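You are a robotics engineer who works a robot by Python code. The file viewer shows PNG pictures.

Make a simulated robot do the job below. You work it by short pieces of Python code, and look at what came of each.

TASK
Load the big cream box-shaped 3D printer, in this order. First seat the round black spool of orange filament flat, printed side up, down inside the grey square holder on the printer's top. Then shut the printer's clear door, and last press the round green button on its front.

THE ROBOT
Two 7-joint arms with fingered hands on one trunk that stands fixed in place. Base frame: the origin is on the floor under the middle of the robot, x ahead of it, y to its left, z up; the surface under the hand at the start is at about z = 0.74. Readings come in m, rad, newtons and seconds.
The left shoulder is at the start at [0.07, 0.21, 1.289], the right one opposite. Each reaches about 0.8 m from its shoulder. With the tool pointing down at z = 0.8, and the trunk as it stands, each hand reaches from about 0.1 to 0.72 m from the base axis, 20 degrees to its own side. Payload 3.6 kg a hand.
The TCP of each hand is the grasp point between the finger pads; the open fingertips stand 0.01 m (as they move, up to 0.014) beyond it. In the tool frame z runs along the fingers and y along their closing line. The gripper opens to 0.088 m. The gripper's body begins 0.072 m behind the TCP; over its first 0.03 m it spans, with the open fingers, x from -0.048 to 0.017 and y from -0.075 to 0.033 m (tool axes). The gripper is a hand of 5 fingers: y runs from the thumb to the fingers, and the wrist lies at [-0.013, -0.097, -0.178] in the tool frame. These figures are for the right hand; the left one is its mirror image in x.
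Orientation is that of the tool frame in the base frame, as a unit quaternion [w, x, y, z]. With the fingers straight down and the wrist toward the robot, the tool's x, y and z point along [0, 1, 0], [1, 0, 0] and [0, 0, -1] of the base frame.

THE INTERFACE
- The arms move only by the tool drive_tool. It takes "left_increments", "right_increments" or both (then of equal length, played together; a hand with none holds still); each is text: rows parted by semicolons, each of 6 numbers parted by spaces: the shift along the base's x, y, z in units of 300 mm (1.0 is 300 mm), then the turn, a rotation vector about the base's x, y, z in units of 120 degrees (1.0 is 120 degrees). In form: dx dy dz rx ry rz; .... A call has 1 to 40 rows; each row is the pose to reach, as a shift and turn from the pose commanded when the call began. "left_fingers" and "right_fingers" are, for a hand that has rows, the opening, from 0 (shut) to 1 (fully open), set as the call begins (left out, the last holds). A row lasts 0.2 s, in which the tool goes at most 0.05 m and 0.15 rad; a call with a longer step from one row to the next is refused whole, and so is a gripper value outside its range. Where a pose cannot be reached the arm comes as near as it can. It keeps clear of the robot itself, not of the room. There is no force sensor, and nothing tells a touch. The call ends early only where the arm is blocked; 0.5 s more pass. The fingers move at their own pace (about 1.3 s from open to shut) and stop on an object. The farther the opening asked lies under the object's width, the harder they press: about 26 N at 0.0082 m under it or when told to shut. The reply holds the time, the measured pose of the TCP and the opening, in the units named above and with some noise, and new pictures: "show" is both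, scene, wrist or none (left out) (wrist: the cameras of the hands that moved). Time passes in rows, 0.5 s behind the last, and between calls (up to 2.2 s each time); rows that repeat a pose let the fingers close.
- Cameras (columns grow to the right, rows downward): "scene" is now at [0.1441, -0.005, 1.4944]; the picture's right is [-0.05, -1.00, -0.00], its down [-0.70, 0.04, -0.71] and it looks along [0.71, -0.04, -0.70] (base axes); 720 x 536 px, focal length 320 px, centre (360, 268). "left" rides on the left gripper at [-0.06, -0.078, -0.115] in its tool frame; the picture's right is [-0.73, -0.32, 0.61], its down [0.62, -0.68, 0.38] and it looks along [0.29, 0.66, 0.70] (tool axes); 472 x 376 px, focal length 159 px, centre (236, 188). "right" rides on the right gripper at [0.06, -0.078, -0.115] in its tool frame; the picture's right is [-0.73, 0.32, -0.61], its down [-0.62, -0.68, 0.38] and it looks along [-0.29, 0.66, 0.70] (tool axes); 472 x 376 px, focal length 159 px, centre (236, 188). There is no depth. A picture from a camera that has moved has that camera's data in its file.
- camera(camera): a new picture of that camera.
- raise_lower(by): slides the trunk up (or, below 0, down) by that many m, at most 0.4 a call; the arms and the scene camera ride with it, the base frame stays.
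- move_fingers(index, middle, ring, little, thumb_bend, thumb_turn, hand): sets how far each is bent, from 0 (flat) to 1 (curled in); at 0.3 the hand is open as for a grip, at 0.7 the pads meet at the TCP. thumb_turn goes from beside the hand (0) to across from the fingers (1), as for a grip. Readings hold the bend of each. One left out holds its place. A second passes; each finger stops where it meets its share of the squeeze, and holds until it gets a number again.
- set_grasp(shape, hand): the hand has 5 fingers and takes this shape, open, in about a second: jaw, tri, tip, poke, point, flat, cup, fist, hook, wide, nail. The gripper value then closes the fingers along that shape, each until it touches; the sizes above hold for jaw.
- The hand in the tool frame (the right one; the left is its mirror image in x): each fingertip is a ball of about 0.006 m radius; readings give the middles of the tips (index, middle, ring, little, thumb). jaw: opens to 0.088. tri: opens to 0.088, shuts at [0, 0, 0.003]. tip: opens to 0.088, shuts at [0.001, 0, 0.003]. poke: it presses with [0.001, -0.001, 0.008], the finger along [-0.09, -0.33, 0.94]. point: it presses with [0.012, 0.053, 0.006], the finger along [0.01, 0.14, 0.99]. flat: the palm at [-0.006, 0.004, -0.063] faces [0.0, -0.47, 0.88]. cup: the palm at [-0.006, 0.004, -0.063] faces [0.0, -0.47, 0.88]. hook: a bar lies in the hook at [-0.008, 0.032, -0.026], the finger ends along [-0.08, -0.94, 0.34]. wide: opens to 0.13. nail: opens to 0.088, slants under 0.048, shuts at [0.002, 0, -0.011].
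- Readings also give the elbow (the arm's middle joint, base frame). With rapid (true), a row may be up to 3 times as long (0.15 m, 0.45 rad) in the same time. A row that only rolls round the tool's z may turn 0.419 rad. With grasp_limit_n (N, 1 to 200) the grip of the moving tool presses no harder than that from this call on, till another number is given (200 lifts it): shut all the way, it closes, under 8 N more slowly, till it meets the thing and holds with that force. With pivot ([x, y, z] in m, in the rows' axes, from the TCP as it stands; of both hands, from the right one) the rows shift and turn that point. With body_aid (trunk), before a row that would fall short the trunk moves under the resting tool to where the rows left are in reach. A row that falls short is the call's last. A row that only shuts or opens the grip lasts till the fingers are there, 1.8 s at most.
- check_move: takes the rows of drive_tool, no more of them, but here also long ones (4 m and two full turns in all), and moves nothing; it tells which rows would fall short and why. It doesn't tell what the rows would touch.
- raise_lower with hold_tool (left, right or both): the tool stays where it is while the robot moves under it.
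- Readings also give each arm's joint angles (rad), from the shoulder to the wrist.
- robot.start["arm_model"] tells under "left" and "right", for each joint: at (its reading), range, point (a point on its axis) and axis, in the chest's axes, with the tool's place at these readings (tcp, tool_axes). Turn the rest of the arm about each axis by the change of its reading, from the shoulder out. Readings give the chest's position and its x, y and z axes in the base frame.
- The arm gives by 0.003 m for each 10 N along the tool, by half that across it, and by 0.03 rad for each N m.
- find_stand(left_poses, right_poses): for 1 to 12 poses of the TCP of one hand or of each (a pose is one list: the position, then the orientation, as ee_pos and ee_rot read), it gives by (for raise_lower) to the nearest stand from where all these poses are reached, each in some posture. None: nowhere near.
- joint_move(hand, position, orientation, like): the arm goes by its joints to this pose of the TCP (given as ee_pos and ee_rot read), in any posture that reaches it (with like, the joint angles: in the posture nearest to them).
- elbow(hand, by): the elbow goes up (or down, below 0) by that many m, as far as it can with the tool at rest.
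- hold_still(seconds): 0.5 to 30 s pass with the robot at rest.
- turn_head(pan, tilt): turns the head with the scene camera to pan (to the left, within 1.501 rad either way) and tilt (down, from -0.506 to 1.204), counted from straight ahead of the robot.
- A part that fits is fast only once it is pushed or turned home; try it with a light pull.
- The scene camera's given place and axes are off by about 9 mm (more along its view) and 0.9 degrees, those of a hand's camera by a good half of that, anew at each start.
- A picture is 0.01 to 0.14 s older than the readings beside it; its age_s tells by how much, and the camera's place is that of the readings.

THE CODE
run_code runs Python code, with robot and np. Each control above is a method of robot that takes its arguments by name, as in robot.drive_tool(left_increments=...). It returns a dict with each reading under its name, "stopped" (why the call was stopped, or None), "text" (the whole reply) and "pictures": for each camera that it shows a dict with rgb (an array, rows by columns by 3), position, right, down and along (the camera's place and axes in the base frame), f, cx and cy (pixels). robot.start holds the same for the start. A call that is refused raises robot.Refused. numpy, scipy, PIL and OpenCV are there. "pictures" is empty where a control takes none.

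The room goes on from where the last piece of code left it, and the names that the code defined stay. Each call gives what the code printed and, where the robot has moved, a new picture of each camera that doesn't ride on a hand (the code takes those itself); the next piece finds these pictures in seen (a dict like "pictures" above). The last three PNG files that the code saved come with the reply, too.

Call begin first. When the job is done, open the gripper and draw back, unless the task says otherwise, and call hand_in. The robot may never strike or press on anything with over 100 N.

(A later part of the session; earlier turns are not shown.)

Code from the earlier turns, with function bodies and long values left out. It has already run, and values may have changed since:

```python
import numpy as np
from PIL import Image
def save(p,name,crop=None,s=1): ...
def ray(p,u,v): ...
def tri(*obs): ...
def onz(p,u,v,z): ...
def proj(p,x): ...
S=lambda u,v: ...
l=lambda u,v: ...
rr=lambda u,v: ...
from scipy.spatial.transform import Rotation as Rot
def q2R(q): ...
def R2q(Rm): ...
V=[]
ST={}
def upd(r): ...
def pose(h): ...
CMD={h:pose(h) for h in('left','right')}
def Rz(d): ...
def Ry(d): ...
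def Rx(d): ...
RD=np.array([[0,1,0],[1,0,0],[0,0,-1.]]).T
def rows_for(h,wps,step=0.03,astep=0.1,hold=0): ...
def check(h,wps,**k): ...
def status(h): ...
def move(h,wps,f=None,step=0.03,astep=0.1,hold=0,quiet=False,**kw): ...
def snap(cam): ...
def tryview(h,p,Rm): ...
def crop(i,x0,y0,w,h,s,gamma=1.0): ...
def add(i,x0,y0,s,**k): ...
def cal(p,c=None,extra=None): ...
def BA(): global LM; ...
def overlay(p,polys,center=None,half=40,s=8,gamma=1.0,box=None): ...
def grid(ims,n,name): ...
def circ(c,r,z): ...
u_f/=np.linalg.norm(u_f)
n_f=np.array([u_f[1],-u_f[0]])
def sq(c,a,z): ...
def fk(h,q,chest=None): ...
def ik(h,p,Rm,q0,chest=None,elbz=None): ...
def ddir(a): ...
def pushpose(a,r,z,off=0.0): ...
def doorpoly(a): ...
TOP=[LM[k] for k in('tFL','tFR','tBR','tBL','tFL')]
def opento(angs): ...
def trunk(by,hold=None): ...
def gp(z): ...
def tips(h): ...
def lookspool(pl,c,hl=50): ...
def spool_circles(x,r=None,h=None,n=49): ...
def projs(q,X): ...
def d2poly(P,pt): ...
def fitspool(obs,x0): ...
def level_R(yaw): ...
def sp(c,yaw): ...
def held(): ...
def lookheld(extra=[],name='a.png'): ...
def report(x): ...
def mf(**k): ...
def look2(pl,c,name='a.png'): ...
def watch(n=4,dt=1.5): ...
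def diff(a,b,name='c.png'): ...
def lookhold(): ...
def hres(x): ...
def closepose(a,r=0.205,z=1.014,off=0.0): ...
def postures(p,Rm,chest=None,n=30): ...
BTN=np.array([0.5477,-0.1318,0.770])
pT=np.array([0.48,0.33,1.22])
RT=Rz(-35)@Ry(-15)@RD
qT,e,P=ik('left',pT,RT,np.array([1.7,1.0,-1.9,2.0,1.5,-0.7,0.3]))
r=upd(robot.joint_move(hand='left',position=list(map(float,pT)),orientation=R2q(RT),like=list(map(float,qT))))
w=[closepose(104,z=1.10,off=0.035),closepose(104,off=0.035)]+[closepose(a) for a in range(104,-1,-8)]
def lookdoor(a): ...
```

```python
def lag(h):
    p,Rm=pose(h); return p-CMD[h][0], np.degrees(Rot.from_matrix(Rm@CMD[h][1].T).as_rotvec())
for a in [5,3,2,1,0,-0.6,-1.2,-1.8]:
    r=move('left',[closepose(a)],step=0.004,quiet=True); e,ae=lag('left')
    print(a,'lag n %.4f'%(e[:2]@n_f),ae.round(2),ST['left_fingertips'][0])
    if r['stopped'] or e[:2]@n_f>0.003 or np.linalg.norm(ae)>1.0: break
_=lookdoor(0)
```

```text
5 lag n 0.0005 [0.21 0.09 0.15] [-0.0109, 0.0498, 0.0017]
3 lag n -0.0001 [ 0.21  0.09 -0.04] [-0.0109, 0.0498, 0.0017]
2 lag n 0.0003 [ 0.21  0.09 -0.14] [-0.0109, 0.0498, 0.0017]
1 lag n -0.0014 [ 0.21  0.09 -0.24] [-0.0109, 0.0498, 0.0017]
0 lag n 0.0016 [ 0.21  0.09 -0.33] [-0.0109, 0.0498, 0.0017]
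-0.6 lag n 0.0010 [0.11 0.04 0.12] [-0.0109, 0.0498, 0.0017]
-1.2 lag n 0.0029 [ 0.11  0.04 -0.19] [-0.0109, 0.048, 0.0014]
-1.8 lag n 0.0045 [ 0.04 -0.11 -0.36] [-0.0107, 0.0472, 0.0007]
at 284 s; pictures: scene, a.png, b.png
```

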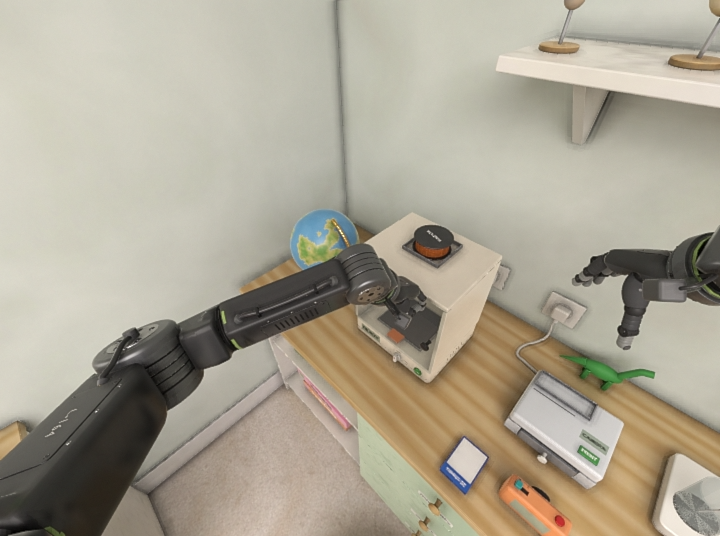

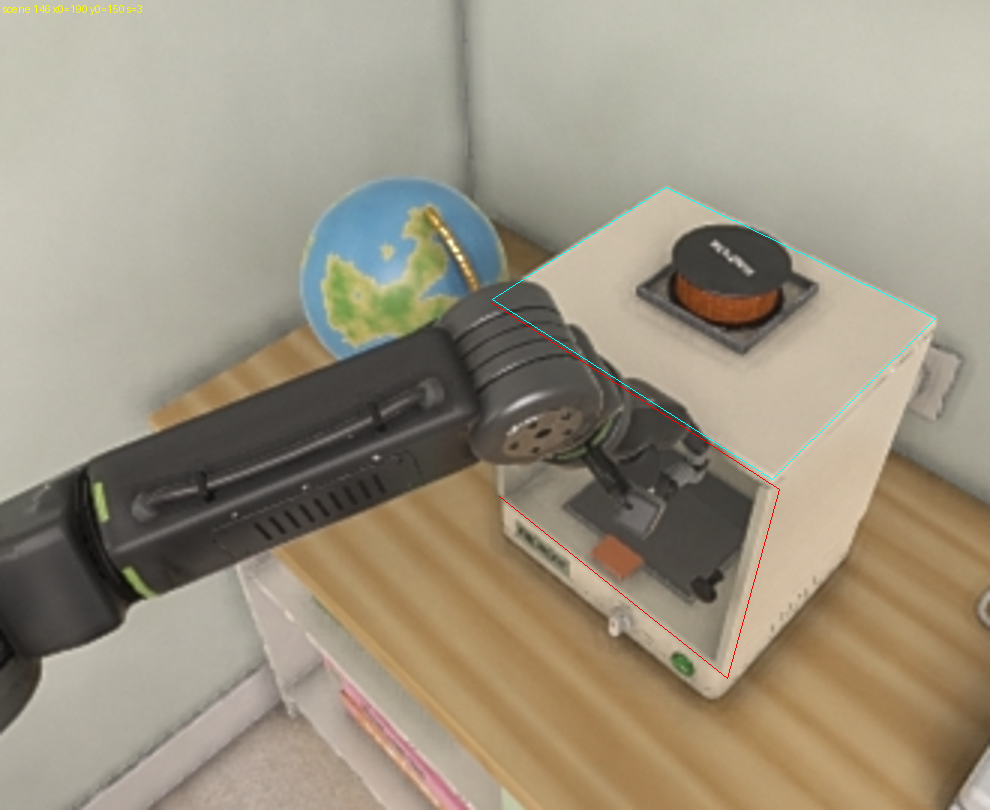

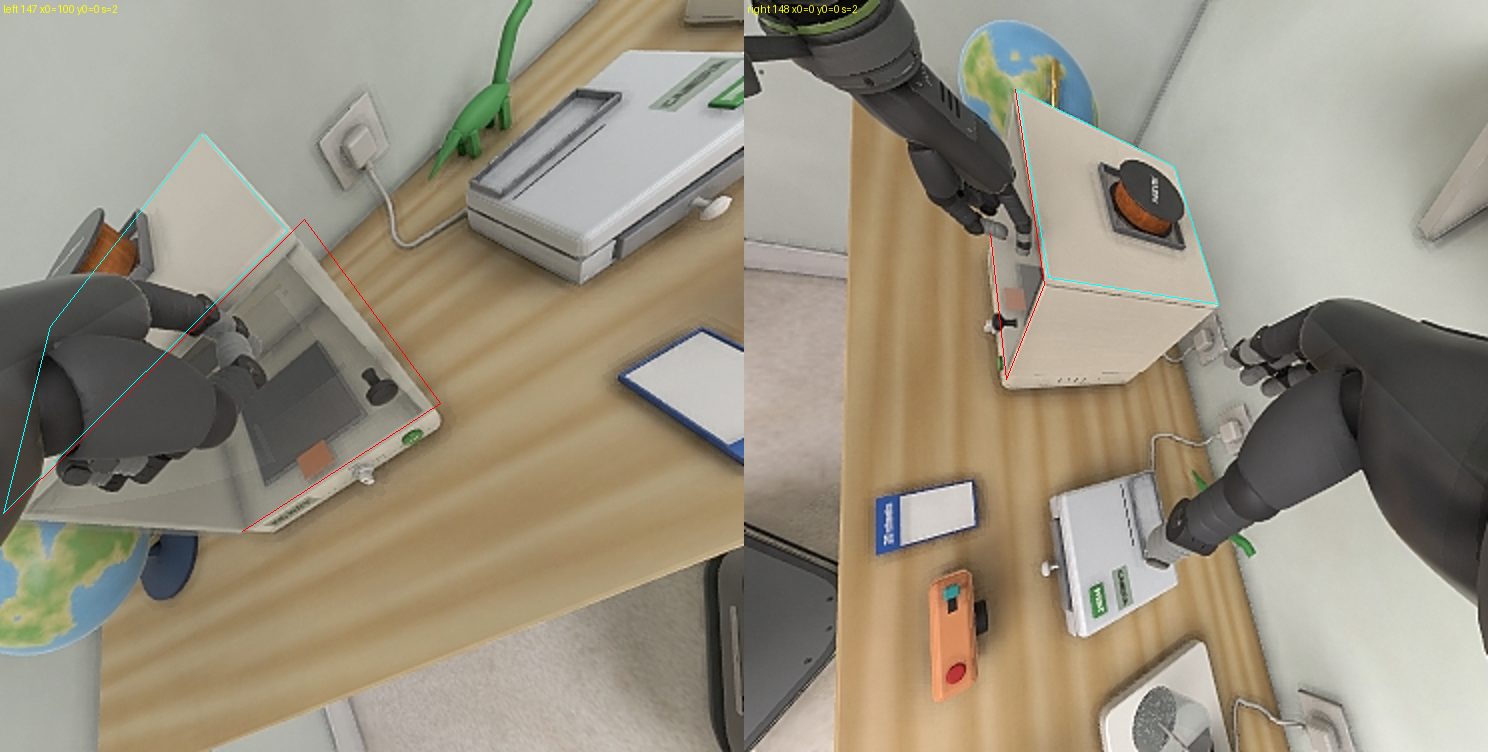

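```python
p,Rm=CMD['left']
move('left',[(p+np.r_[n_f*0.03,0],Rm)],step=0.008)
RB=Rz(-45.6)@Ry(-34)@RD
TIP=np.array([-0.0109,0.0498,0.0017])
def bp(dn,du=0,dz=0): # fingertip centre dn in front of the button
    return BTN+np.r_[n_f*dn+u_f*du,dz]-RB@TIP,RB
w=[bp(0.09,0,0.27)]
r=check('left',w)
if 'every row' in r['text']:
    move('left',w,step=0.02,astep=0.08)
    trunk(-0.1); trunk(-0.1)
s=snap('scene'); l_=snap('left'); r_=snap('right')
overlay(s,[(TOP,'cyan'),([BTN],'red')],box=(300,110,250,260),s=4).save('a.png')
overlay(l_,[([BTN],'red')],box=(0,0,472,376),s=2,gamma=.8).save('b.png')
overlay(r_,[([BTN],'red')],box=(0,0,472,376),s=2).save('c.png')
```

```text
left pos [ 0.5067 -0.0532  1.0145] err [-0.0001 -0.0009  0.0005] aerr 0.36 w 0.0 elb [0.3332, 0.2918, 1.1514] q [1.052, 0.36, -1.25, 1.747, 0.801, -1.19, 0.513] chest 1.2909
6 rows: every row is in reach
left fingertips at the last pose, as now bent (base frame): [[0.484, -0.067, 1.039], [0.446, -0.001, 1.051], [0.452, 0.011, 1.053], [0.458, 0.019, 1.056], [0.459, -0.047, 1.046]]
left pos [ 0.4625 -0.0286  1.0147] err [-0.0005  0.0011  0.0011] aerr 0.12 w 0.0 elb [0.223, 0.3736, 1.083] q [0.581, 0.646, -1.121, 2.11, 0.106, -0.641, 0.738] chest 1.2935
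left pos [ 0.4632 -0.0295  0.9144] err [0.0002 0.0002 0.0008] aerr 0.09 w 0.0 elb [0.2218, 0.3766, 0.9822] q [0.588, 0.649, -1.131, 2.105, 0.098, -0.635, 0.752] chest 1.1932
right pos [ 0.3979 -0.3004  1.0914] err [-0.0021 -0.0004  0.0014] aerr 0.00 w 0.0834 elb [0.0976, -0.5176, 1.2064] q [2.124, 1.56, -1.803, 2.435, 1.318, -1.361, 0.902] chest 1.1932
left pos [ 0.4634 -0.0295  0.813 ] err [ 0.0004  0.0002 -0.0006] aerr 0.09 w 0.0 elb [0.2231, 0.3755, 0.8807] q [0.592, 0.651, -1.129, 2.112, 0.103, -0.642, 0.75] chest 1.0924
right pos [ 0.3985 -0.3009  0.9904] err [-0.0015 -0.0009  0.0004] aerr 0.00 w 0.0834 elb [0.1008, -0.5172, 1.105] q [2.114, 1.56, -1.785, 2.433, 1.323, -1.365, 0.901] chest 1.0924
at 293 s; pictures: scene, a.png, b.png, c.png
```

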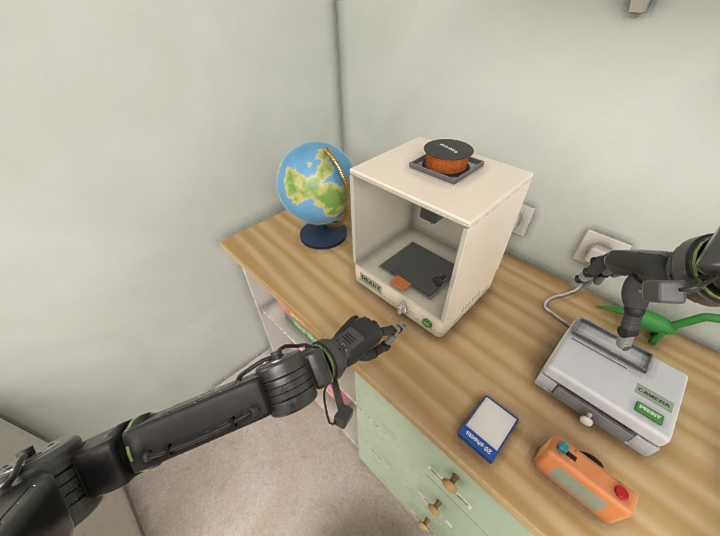

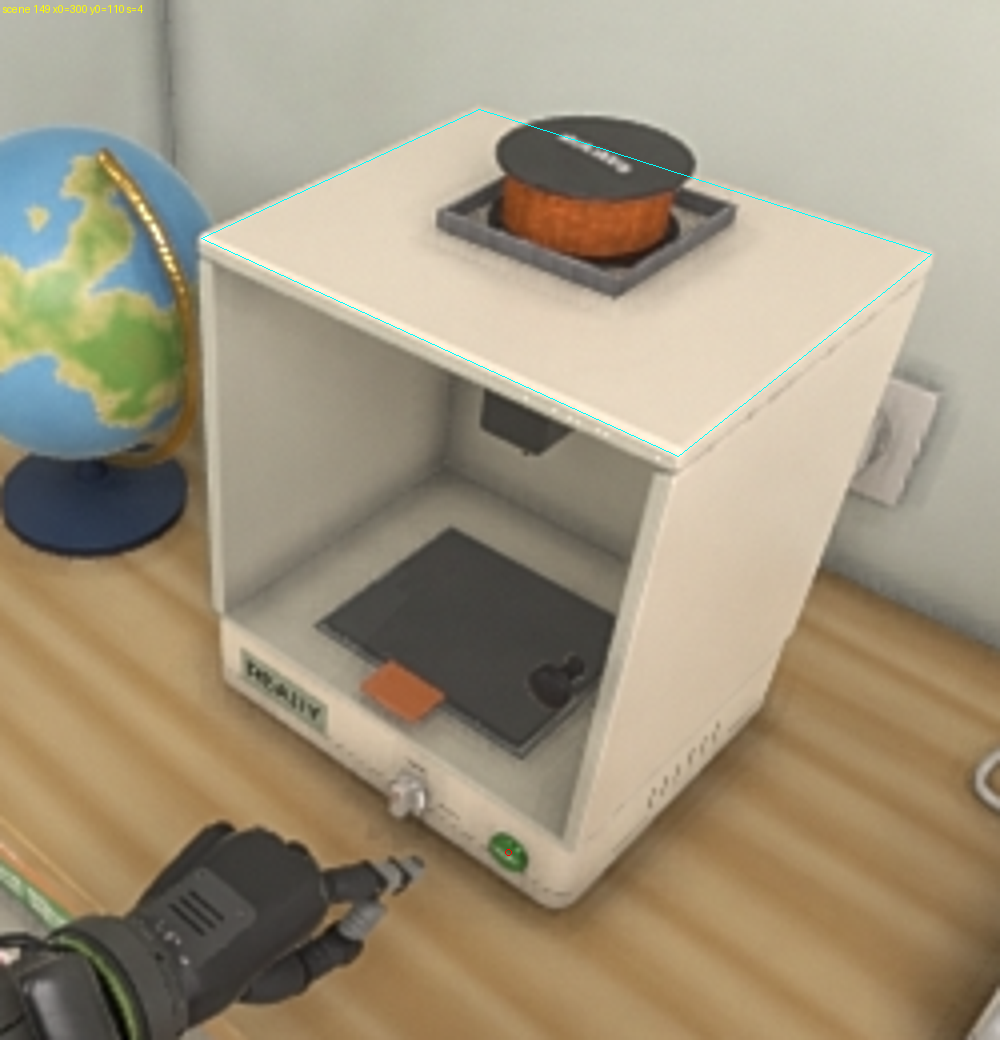

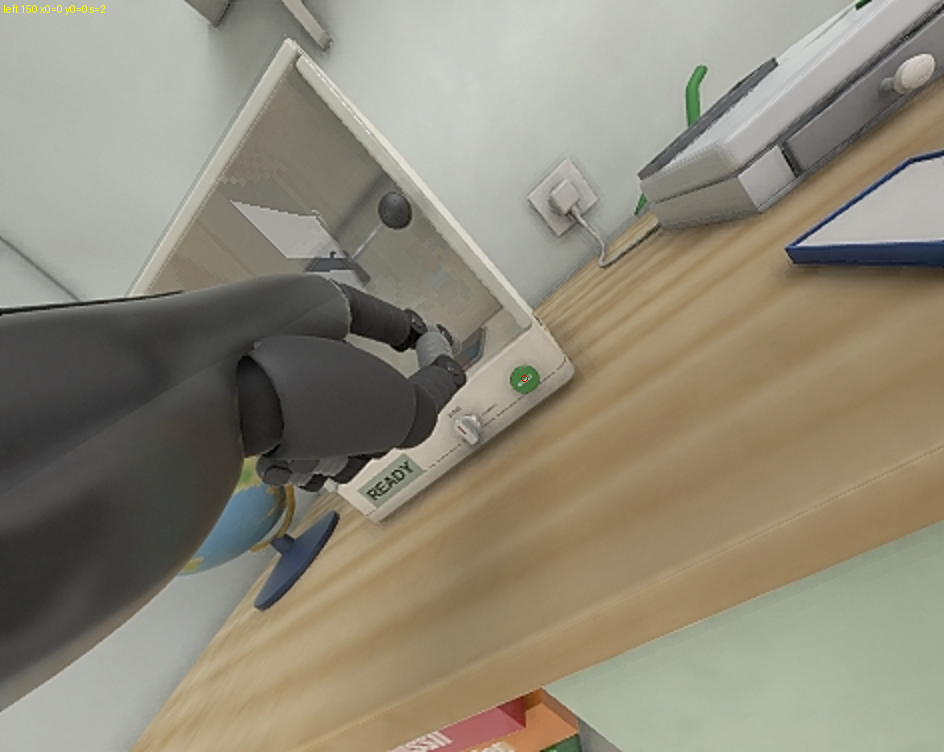

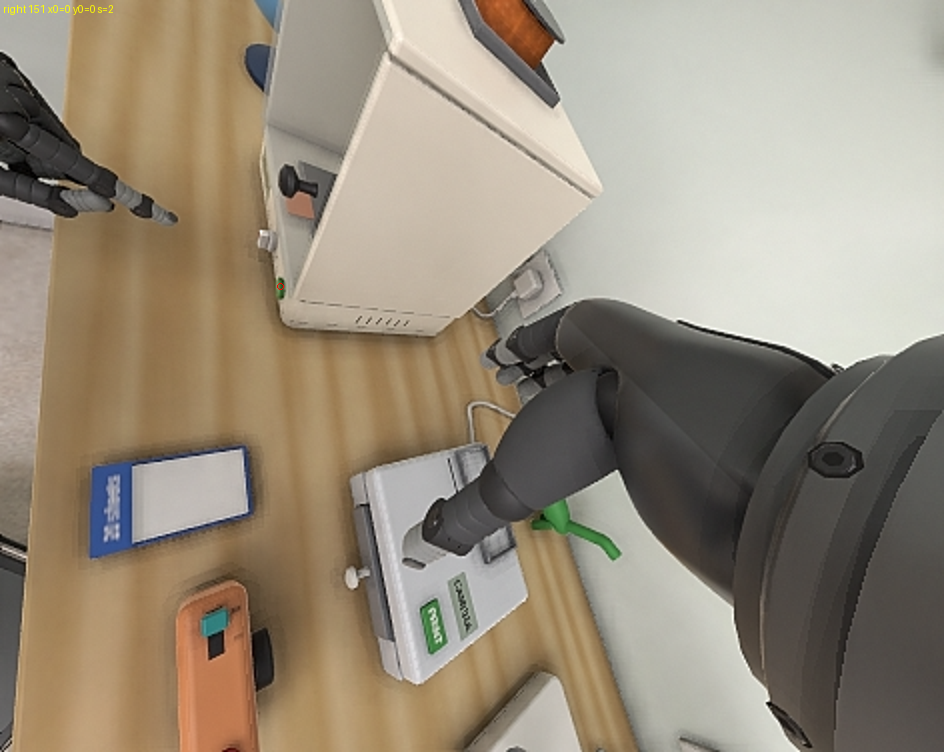

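```python
RB=Rz(-45.6)@Ry(-31)@RD
check('left',[bp(0.03,0,0.015),bp(0.03),bp(-0.003)],step=0.01)
move('left',[bp(0.035,0,0.015)],step=0.012)
upd(robot.hold_still(seconds=0.5)); print(tips('left'))
def lookbtn():
    s=snap('scene'); l_=snap('left'); r_=snap('right'); pl=[([BTN],'red'),([tips('left')[0]],'lime')]
    overlay(s,pl,box=(330,260,140,130),s=6).save('a.png')
    grid([overlay(l_,pl,box=(130,110,180,180),s=4,gamma=.8),overlay(r_,pl,box=(0,30,180,180),s=4)],2,'b.png'); return s,l_,r_
_=lookbtn()
```

```text
14 rows: every row is in reach
left fingertips at the last pose, as now bent (base frame): [[0.549, -0.134, 0.77], [0.512, -0.068, 0.785], [0.518, -0.056, 0.787], [0.524, -0.048, 0.79], [0.524, -0.113, 0.778]]
left pos [ 0.5006 -0.0671  0.7611] err [0.0001 0.0009 0.0003] aerr 0.22 w 0.0 elb [0.2474, 0.3265, 0.8691] q [0.639, 0.471, -1.189, 1.817, 0.12, -0.565, 0.702] chest 1.0924
[[ 0.5227 -0.1052  0.7849]
 [ 0.4855 -0.0393  0.7999]
 [ 0.4916 -0.0276  0.8021]
 [ 0.4978 -0.02    0.8048]
 [ 0.4981 -0.0851  0.7928]]
at 295 s; pictures: scene, a.png, b.png
```

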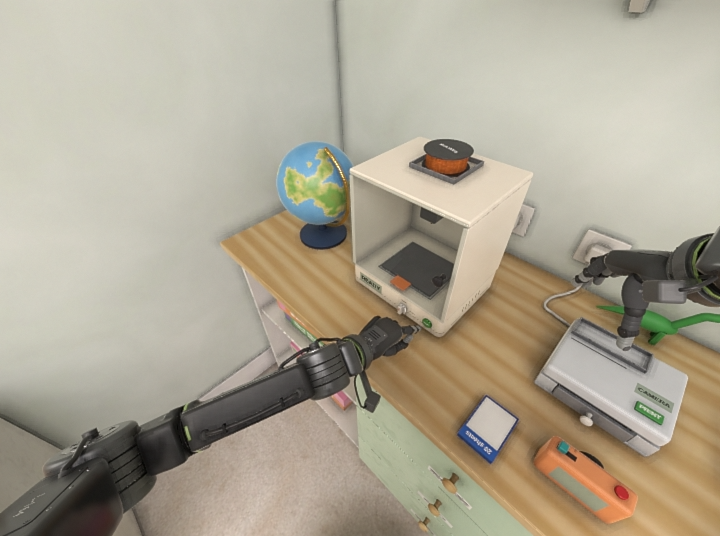

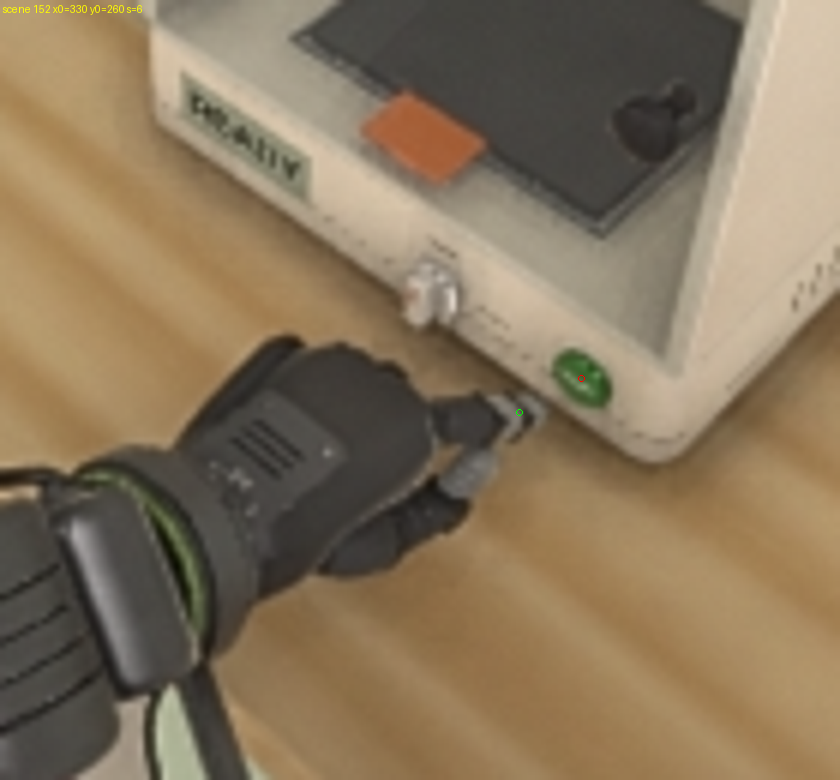

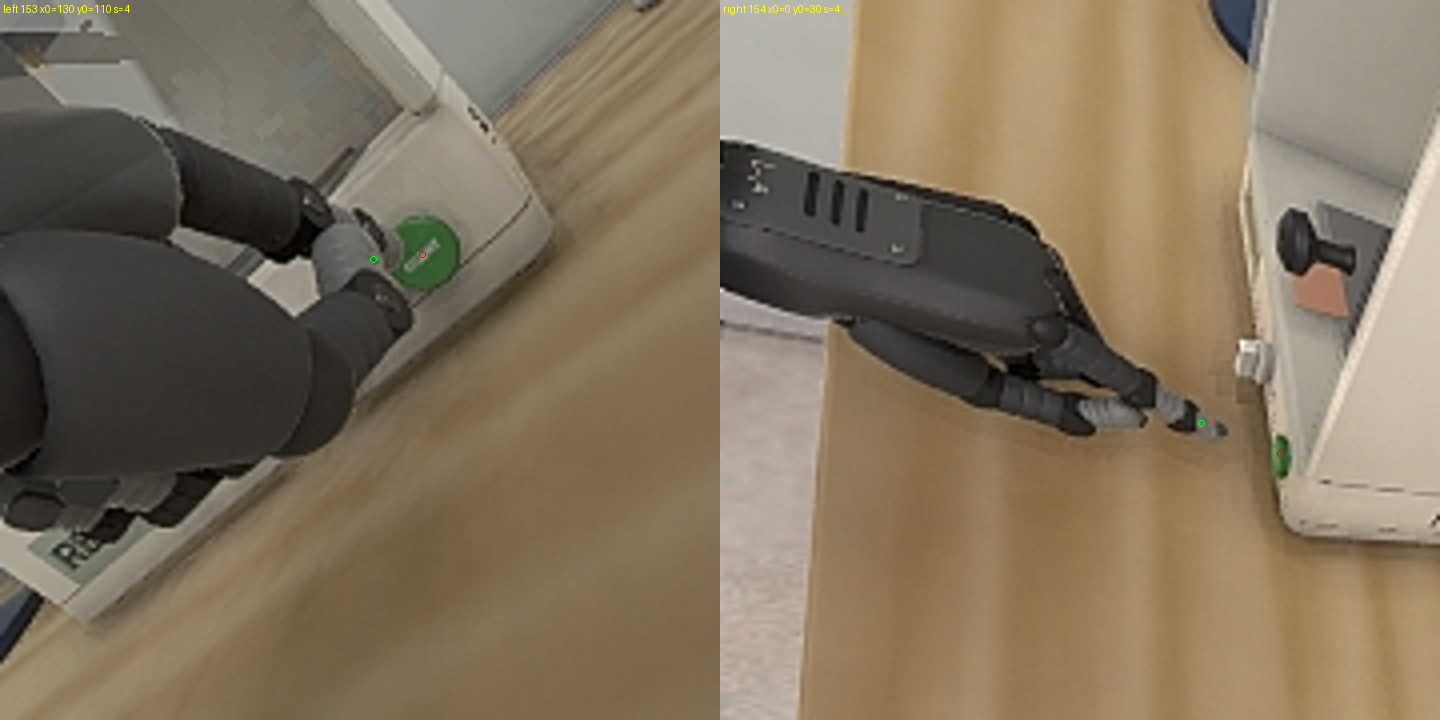

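```python
s,l_,r_=_
A=lambda u,v:(cal(s),330+u/6,260+v/6); B=lambda u,v:(cal(l_),130+u/4,110+v/4); C=lambda u,v:(cal(r_),(u-720)/4,30+v/4)
print('thumb IP',tri(A(452,512),B(380,305),C(1075,417)))
print('thumb MCP',tri(A(390,545),B(315,400),C(985,385)))
ft=tri(A(535,410),B(385,245),C(1213,428)); print('tip',ft,tips('left')[0])
bt=tri(A(582,378),B(422,254),C(1281,456)); print('btn',bt)
```

```text
thumb IP (array([ 0.4839, -0.0783,  0.7858]), [0.0003, 0.0006, 0.0008])
thumb MCP (array([ 0.4702, -0.055 ,  0.7883]), [0.0022, 0.0014, 0.0018])
tip (array([ 0.5235, -0.1104,  0.7854]), [0.0002, 0.0005, 0.0007]) [ 0.5227 -0.1052  0.7849]
btn (array([ 0.5476, -0.1322,  0.7698]), [0.0004, 0.0005, 0.0009])
at 295 s; pictures: none, as the robot has not moved
```

```python
move('left',[bp(0.03,-0.002,0.001),bp(0.014,-0.002,0.001)],step=0.005)
ims=[]
DISP=np.array([0.668,-0.014,0.772])
for dn in [0.010,0.008,0.006,0.004,0.002]:
    r=move('left',[bp(dn,-0.002,0.001)],step=0.004,quiet=True); e,ae=lag('left')
    print(dn,'lag n %.4f'%(e[:2]@n_f),e,ae.round(2),ST['left_fingertips'][0])
    s=snap('scene'); ims.append(overlay(s,[],box=(350,265,100,75),s=5))
    if r['stopped'] or e[:2]@n_f>0.004 or np.linalg.norm(ae)>1.2: break
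grid(ims,3,'c.png')
_=lookbtn()
```

```text
left pos [ 0.5172 -0.0817  0.747 ] err [ 0.0006 -0.0001  0.0002] aerr 0.22 w 0.0 elb [0.2569, 0.3078, 0.867] q [0.653, 0.405, -1.196, 1.696, 0.12, -0.513, 0.688] chest 1.0924
0.01 lag n 0.0001 [ 0.0002  0.0003 -0.0003] [ 0.13  0.17 -0.05] [-0.011, 0.0494, 0.0012]
0.008 lag n 0.0018 [-0.0016  0.0009  0.0004] [ 0.1   0.24 -0.19] [-0.0115, 0.0536, -0.0028]
0.006 lag n 0.0020 [-0.0018  0.001   0.0026] [-0.26 -0.06 -0.31] [-0.0115, 0.0516, 0.0007]
0.004 lag n 0.0034 [-0.0025  0.0023  0.002 ] [-0.44 -0.28 -0.36] [-0.0112, 0.05, 0.001]
0.002 lag n 0.0039 [-0.0018  0.0036  0.0033] [-0.69 -0.54 -0.47] [-0.0105, 0.049, 0.0006]
at 302 s; pictures: scene, c.png, a.png, b.png
```

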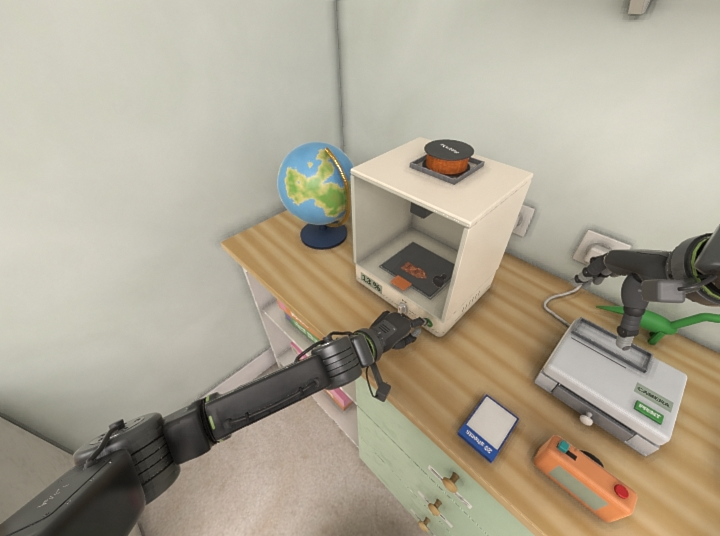

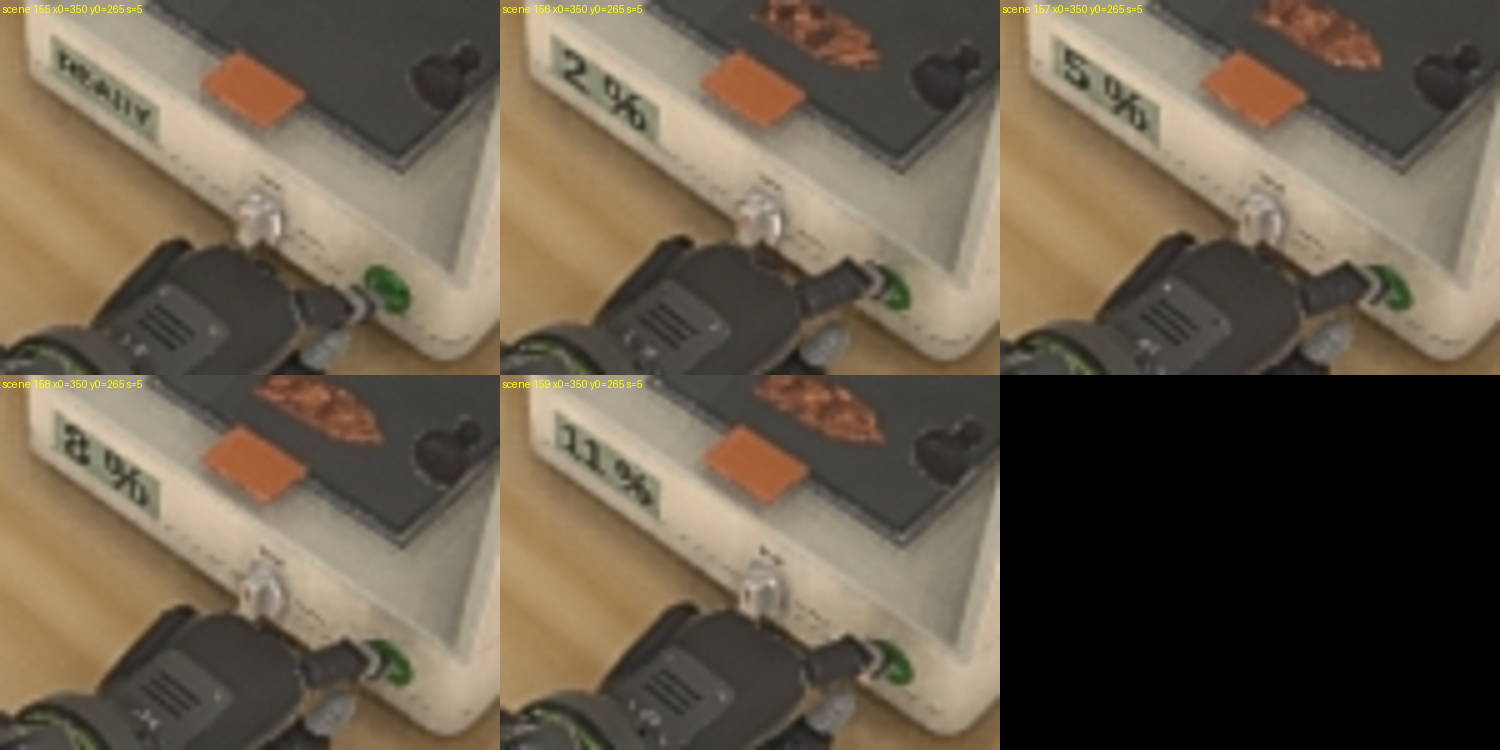

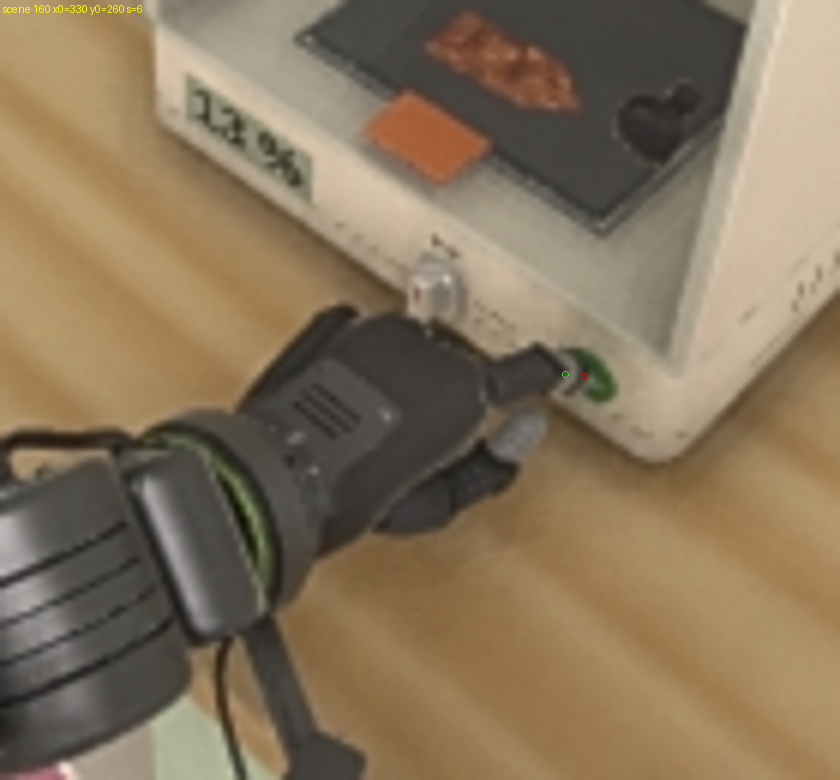

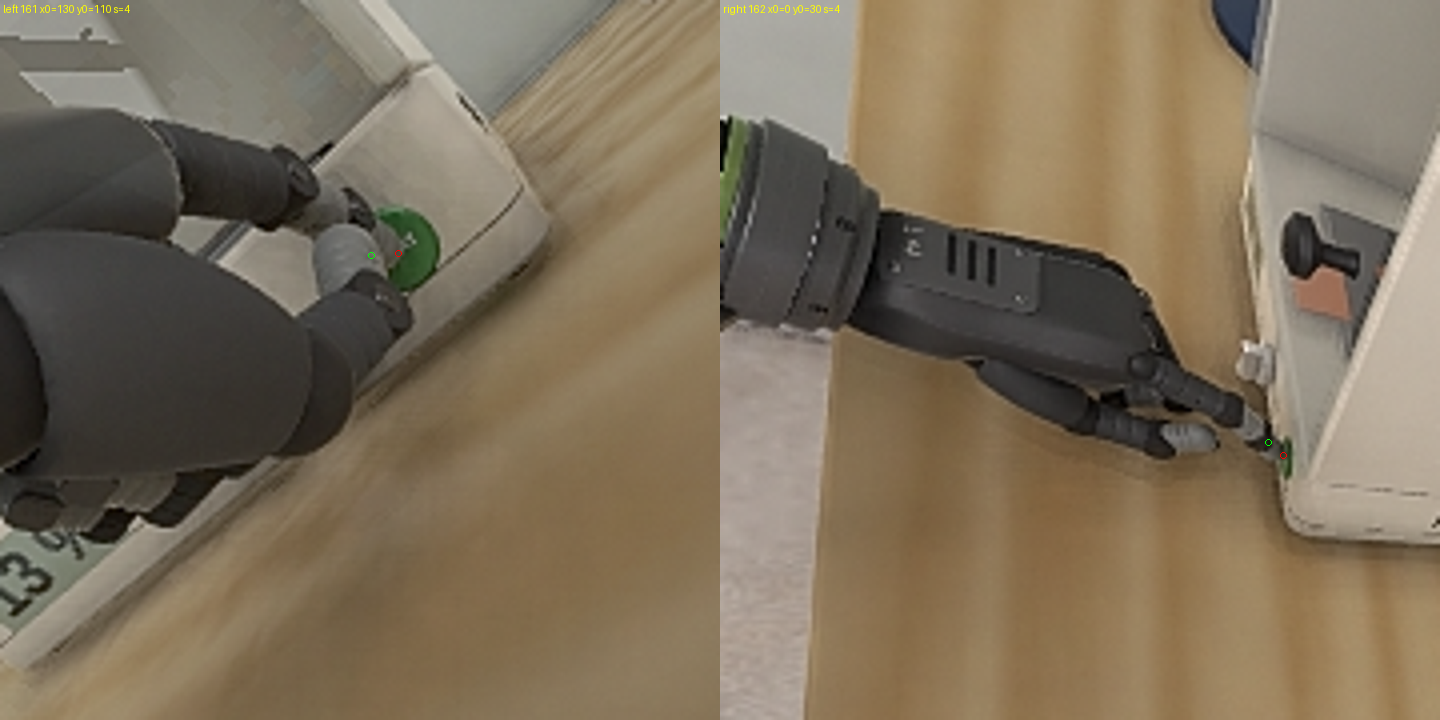

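```python
move('left',[bp(0.05,-0.002,0.003)],step=0.02)
move('left',[bp(0.12,-0.03,0.08)],step=0.025)
trunk(0.195)
w=[([0.42,0.20,1.13],Rz(-25)@Ry(-25)@RD)]
r=check('left',w)
if 'every row' in r['text']: move('left',w)
upd(robot.set_grasp(shape='jaw',hand='left')); move('left',[CMD['left']],f=1.0,hold=4)
move('right',[CMD['right']],f=1.0,hold=2)
robot.turn_head(pan=-0.05,tilt=0.85); upd(robot.hold_still(seconds=2))
s=snap('scene'); l_=snap('left')
Image.fromarray(np.hstack([V[8]['rgb'],s['rgb']])).save('a.png')
overlay(s,[(TOP,'cyan')],box=(260,150,260,220),s=4).save('b.png')
overlay(l_,[],box=(172,0,300,260),s=3,gamma=.8).save('c.png')
```

```text
left pos [ 0.4908 -0.0566  0.749 ] err [-0.0006 -0.0007  0.0002] aerr 0.28 w 0.0 elb [0.2367, 0.3322, 0.8595] q [0.583, 0.501, -1.168, 1.834, 0.093, -0.538, 0.693] chest 1.0918
left pos [0.4614 0.0132 0.8266] err [-0.0011 -0.0005  0.0008] aerr 0.28 w 0.0806 elb [0.2229, 0.4118, 0.9135] q [0.653, 0.799, -1.124, 2.185, 0.265, -0.639, 0.717] chest 1.0917
left pos [0.4625 0.0144 1.0218] err [0.     0.0007 0.001 ] aerr 0.28 w 0.0806 elb [0.2225, 0.4143, 1.1083] q [0.668, 0.805, -1.136, 2.192, 0.265, -0.642, 0.731] chest 1.2837
right pos [ 0.3982 -0.3008  1.185 ] err [-0.0018 -0.0008  0.    ] aerr 0.00 w 0.0834 elb [0.0993, -0.5143, 1.2939] q [2.152, 1.559, -1.815, 2.431, 1.33, -1.37, 0.899] chest 1.2837
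8 rows: left hand would fall short: row 6, 7, 8 (row 6: joint 4 at its end (1 is at the shoulder); short by 0.014 m and 0.017 rad; the last pose is in reach with the trunk moved by 0.1 m; with body_aid the robot looks for a place from which the rows are in reach)
left fingertips at the last pose, as now bent (base frame): [[0.457, 0.169, 1.152], [0.399, 0.218, 1.172], [0.401, 0.231, 1.175], [0.405, 0.241, 1.178], [0.426, 0.18, 1.161]]
left pos [0.4611 0.0136 1.0223] err [-0.0014 -0.0001  0.0015] aerr 0.28 w 0.0848 elb [0.2225, 0.4143, 1.1083] q [0.668, 0.805, -1.136, 2.192, 0.265, -0.642, 0.731] chest 1.2838
right pos [ 0.3981 -0.2991  1.1848] err [-0.0019  0.0009 -0.0002] aerr 0.00 w 0.0834 elb [0.1024, -0.5165, 1.2946] q [2.152, 1.553, -1.813, 2.431, 1.332, -1.372, 0.904] chest 1.2838
at 316 s; pictures: scene, a.png, b.png, c.png
```

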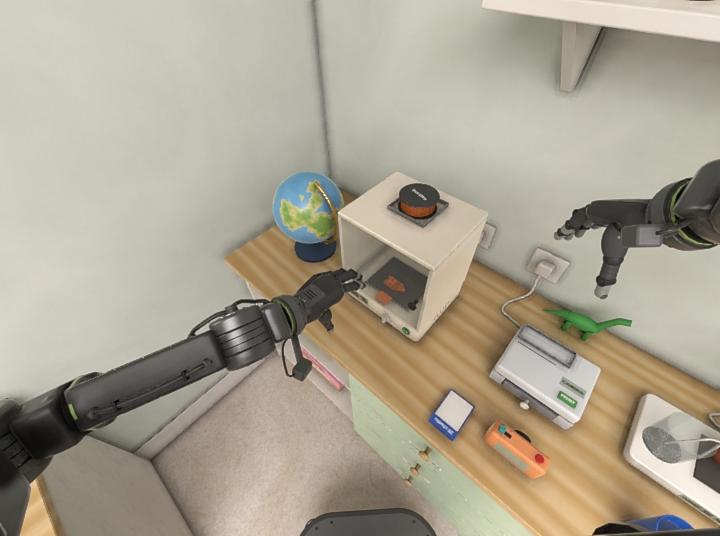

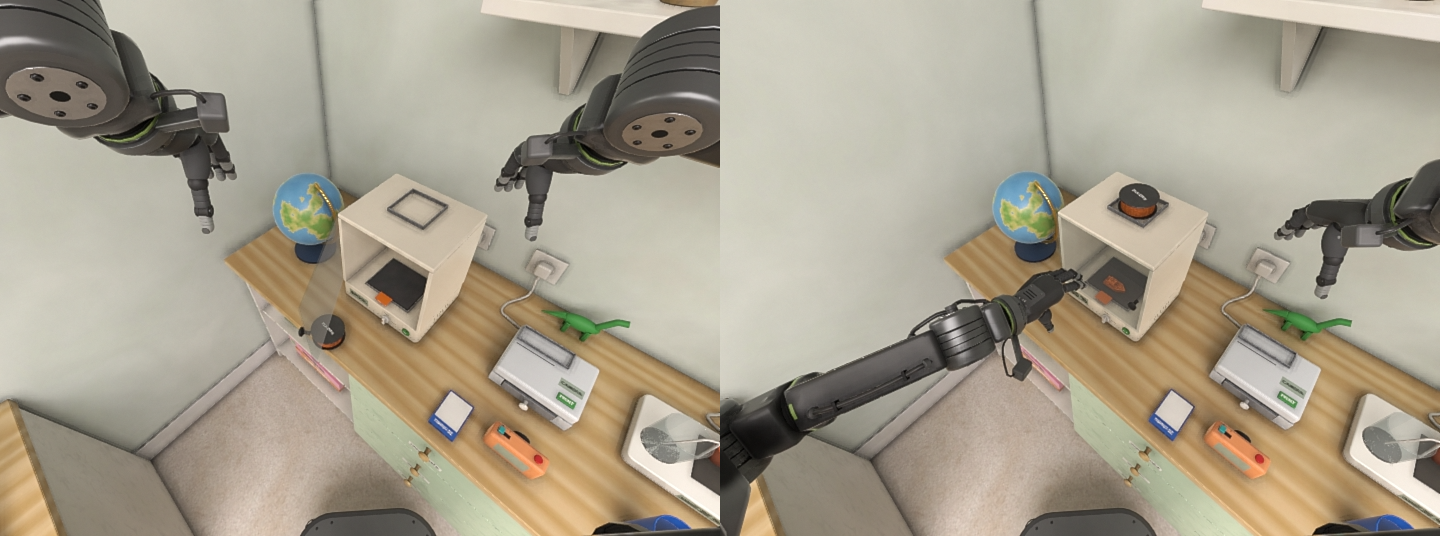

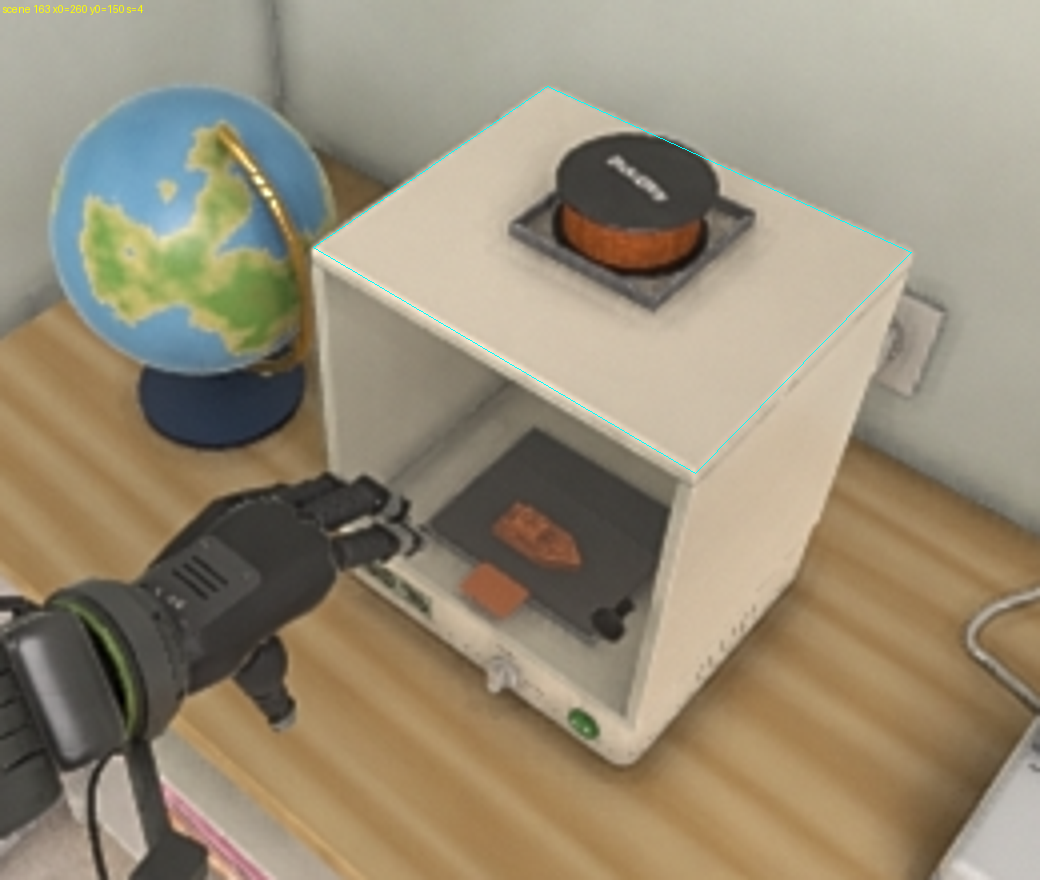

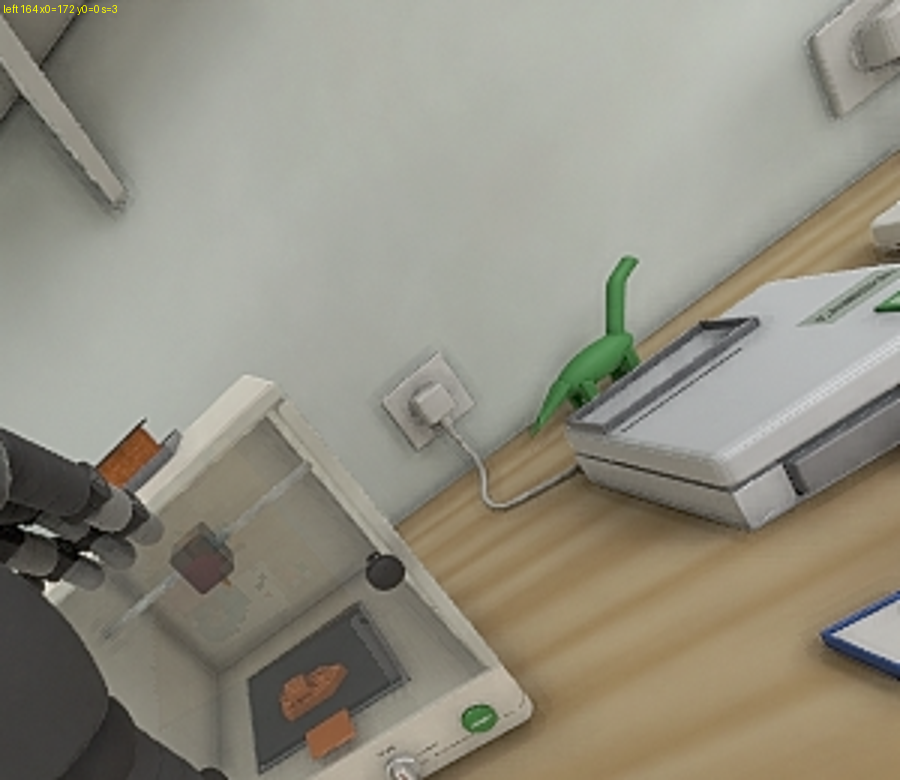

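```python
w=[([0.47,0.24,1.12],Rz(-25)@Ry(-15)@RD)]
r=check('left',w)
if 'every row' in r['text']: move('left',w)
upd(robot.hold_still(seconds=2))
s=snap('scene'); l_=snap('left')
overlay(s,[],box=(290,160,220,200),s=4).save('b.png')
overlay(l_,[],box=(192,0,280,240),s=3,gamma=.8).save('c.png')
```

```text
9 rows: every row is in reach
left fingertips at the last pose, as now bent (base frame): [[0.511, 0.215, 1.131], [0.518, 0.227, 1.13], [0.523, 0.24, 1.132], [0.522, 0.255, 1.148], [0.426, 0.26, 1.106]]
left pos [0.4682 0.2399 1.1208] err [-0.0018 -0.0001  0.0008] aerr 0.33 w 0.0849 elb [0.1322, 0.5101, 1.2622] q [0.922, 1.435, -0.958, 2.311, 1.03, -0.789, 0.597] chest 1.2863
at 323 s; pictures: scene, b.png, c.png
```

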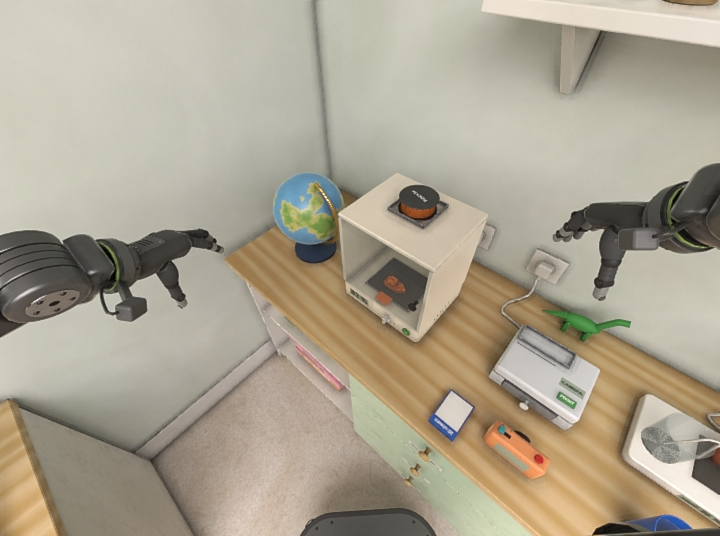

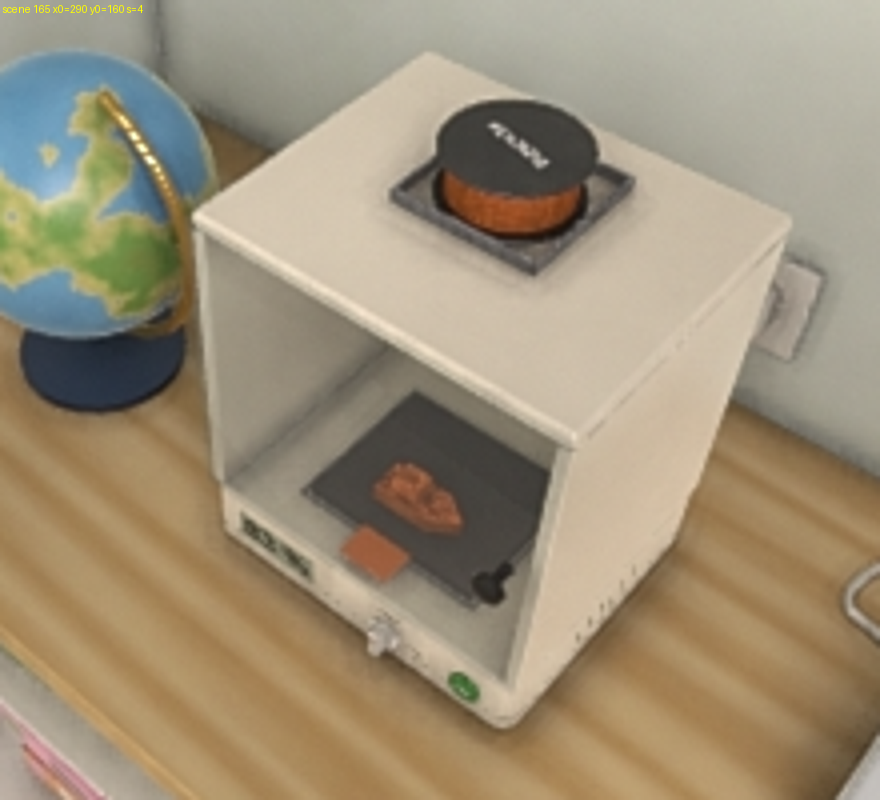

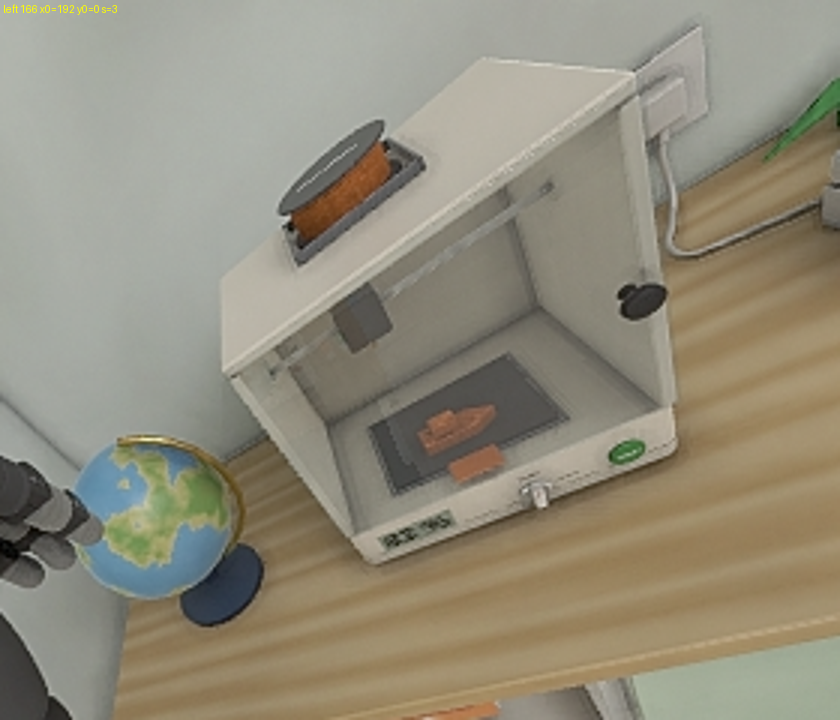

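Request:
hand_in()

```text
Handed in.
```

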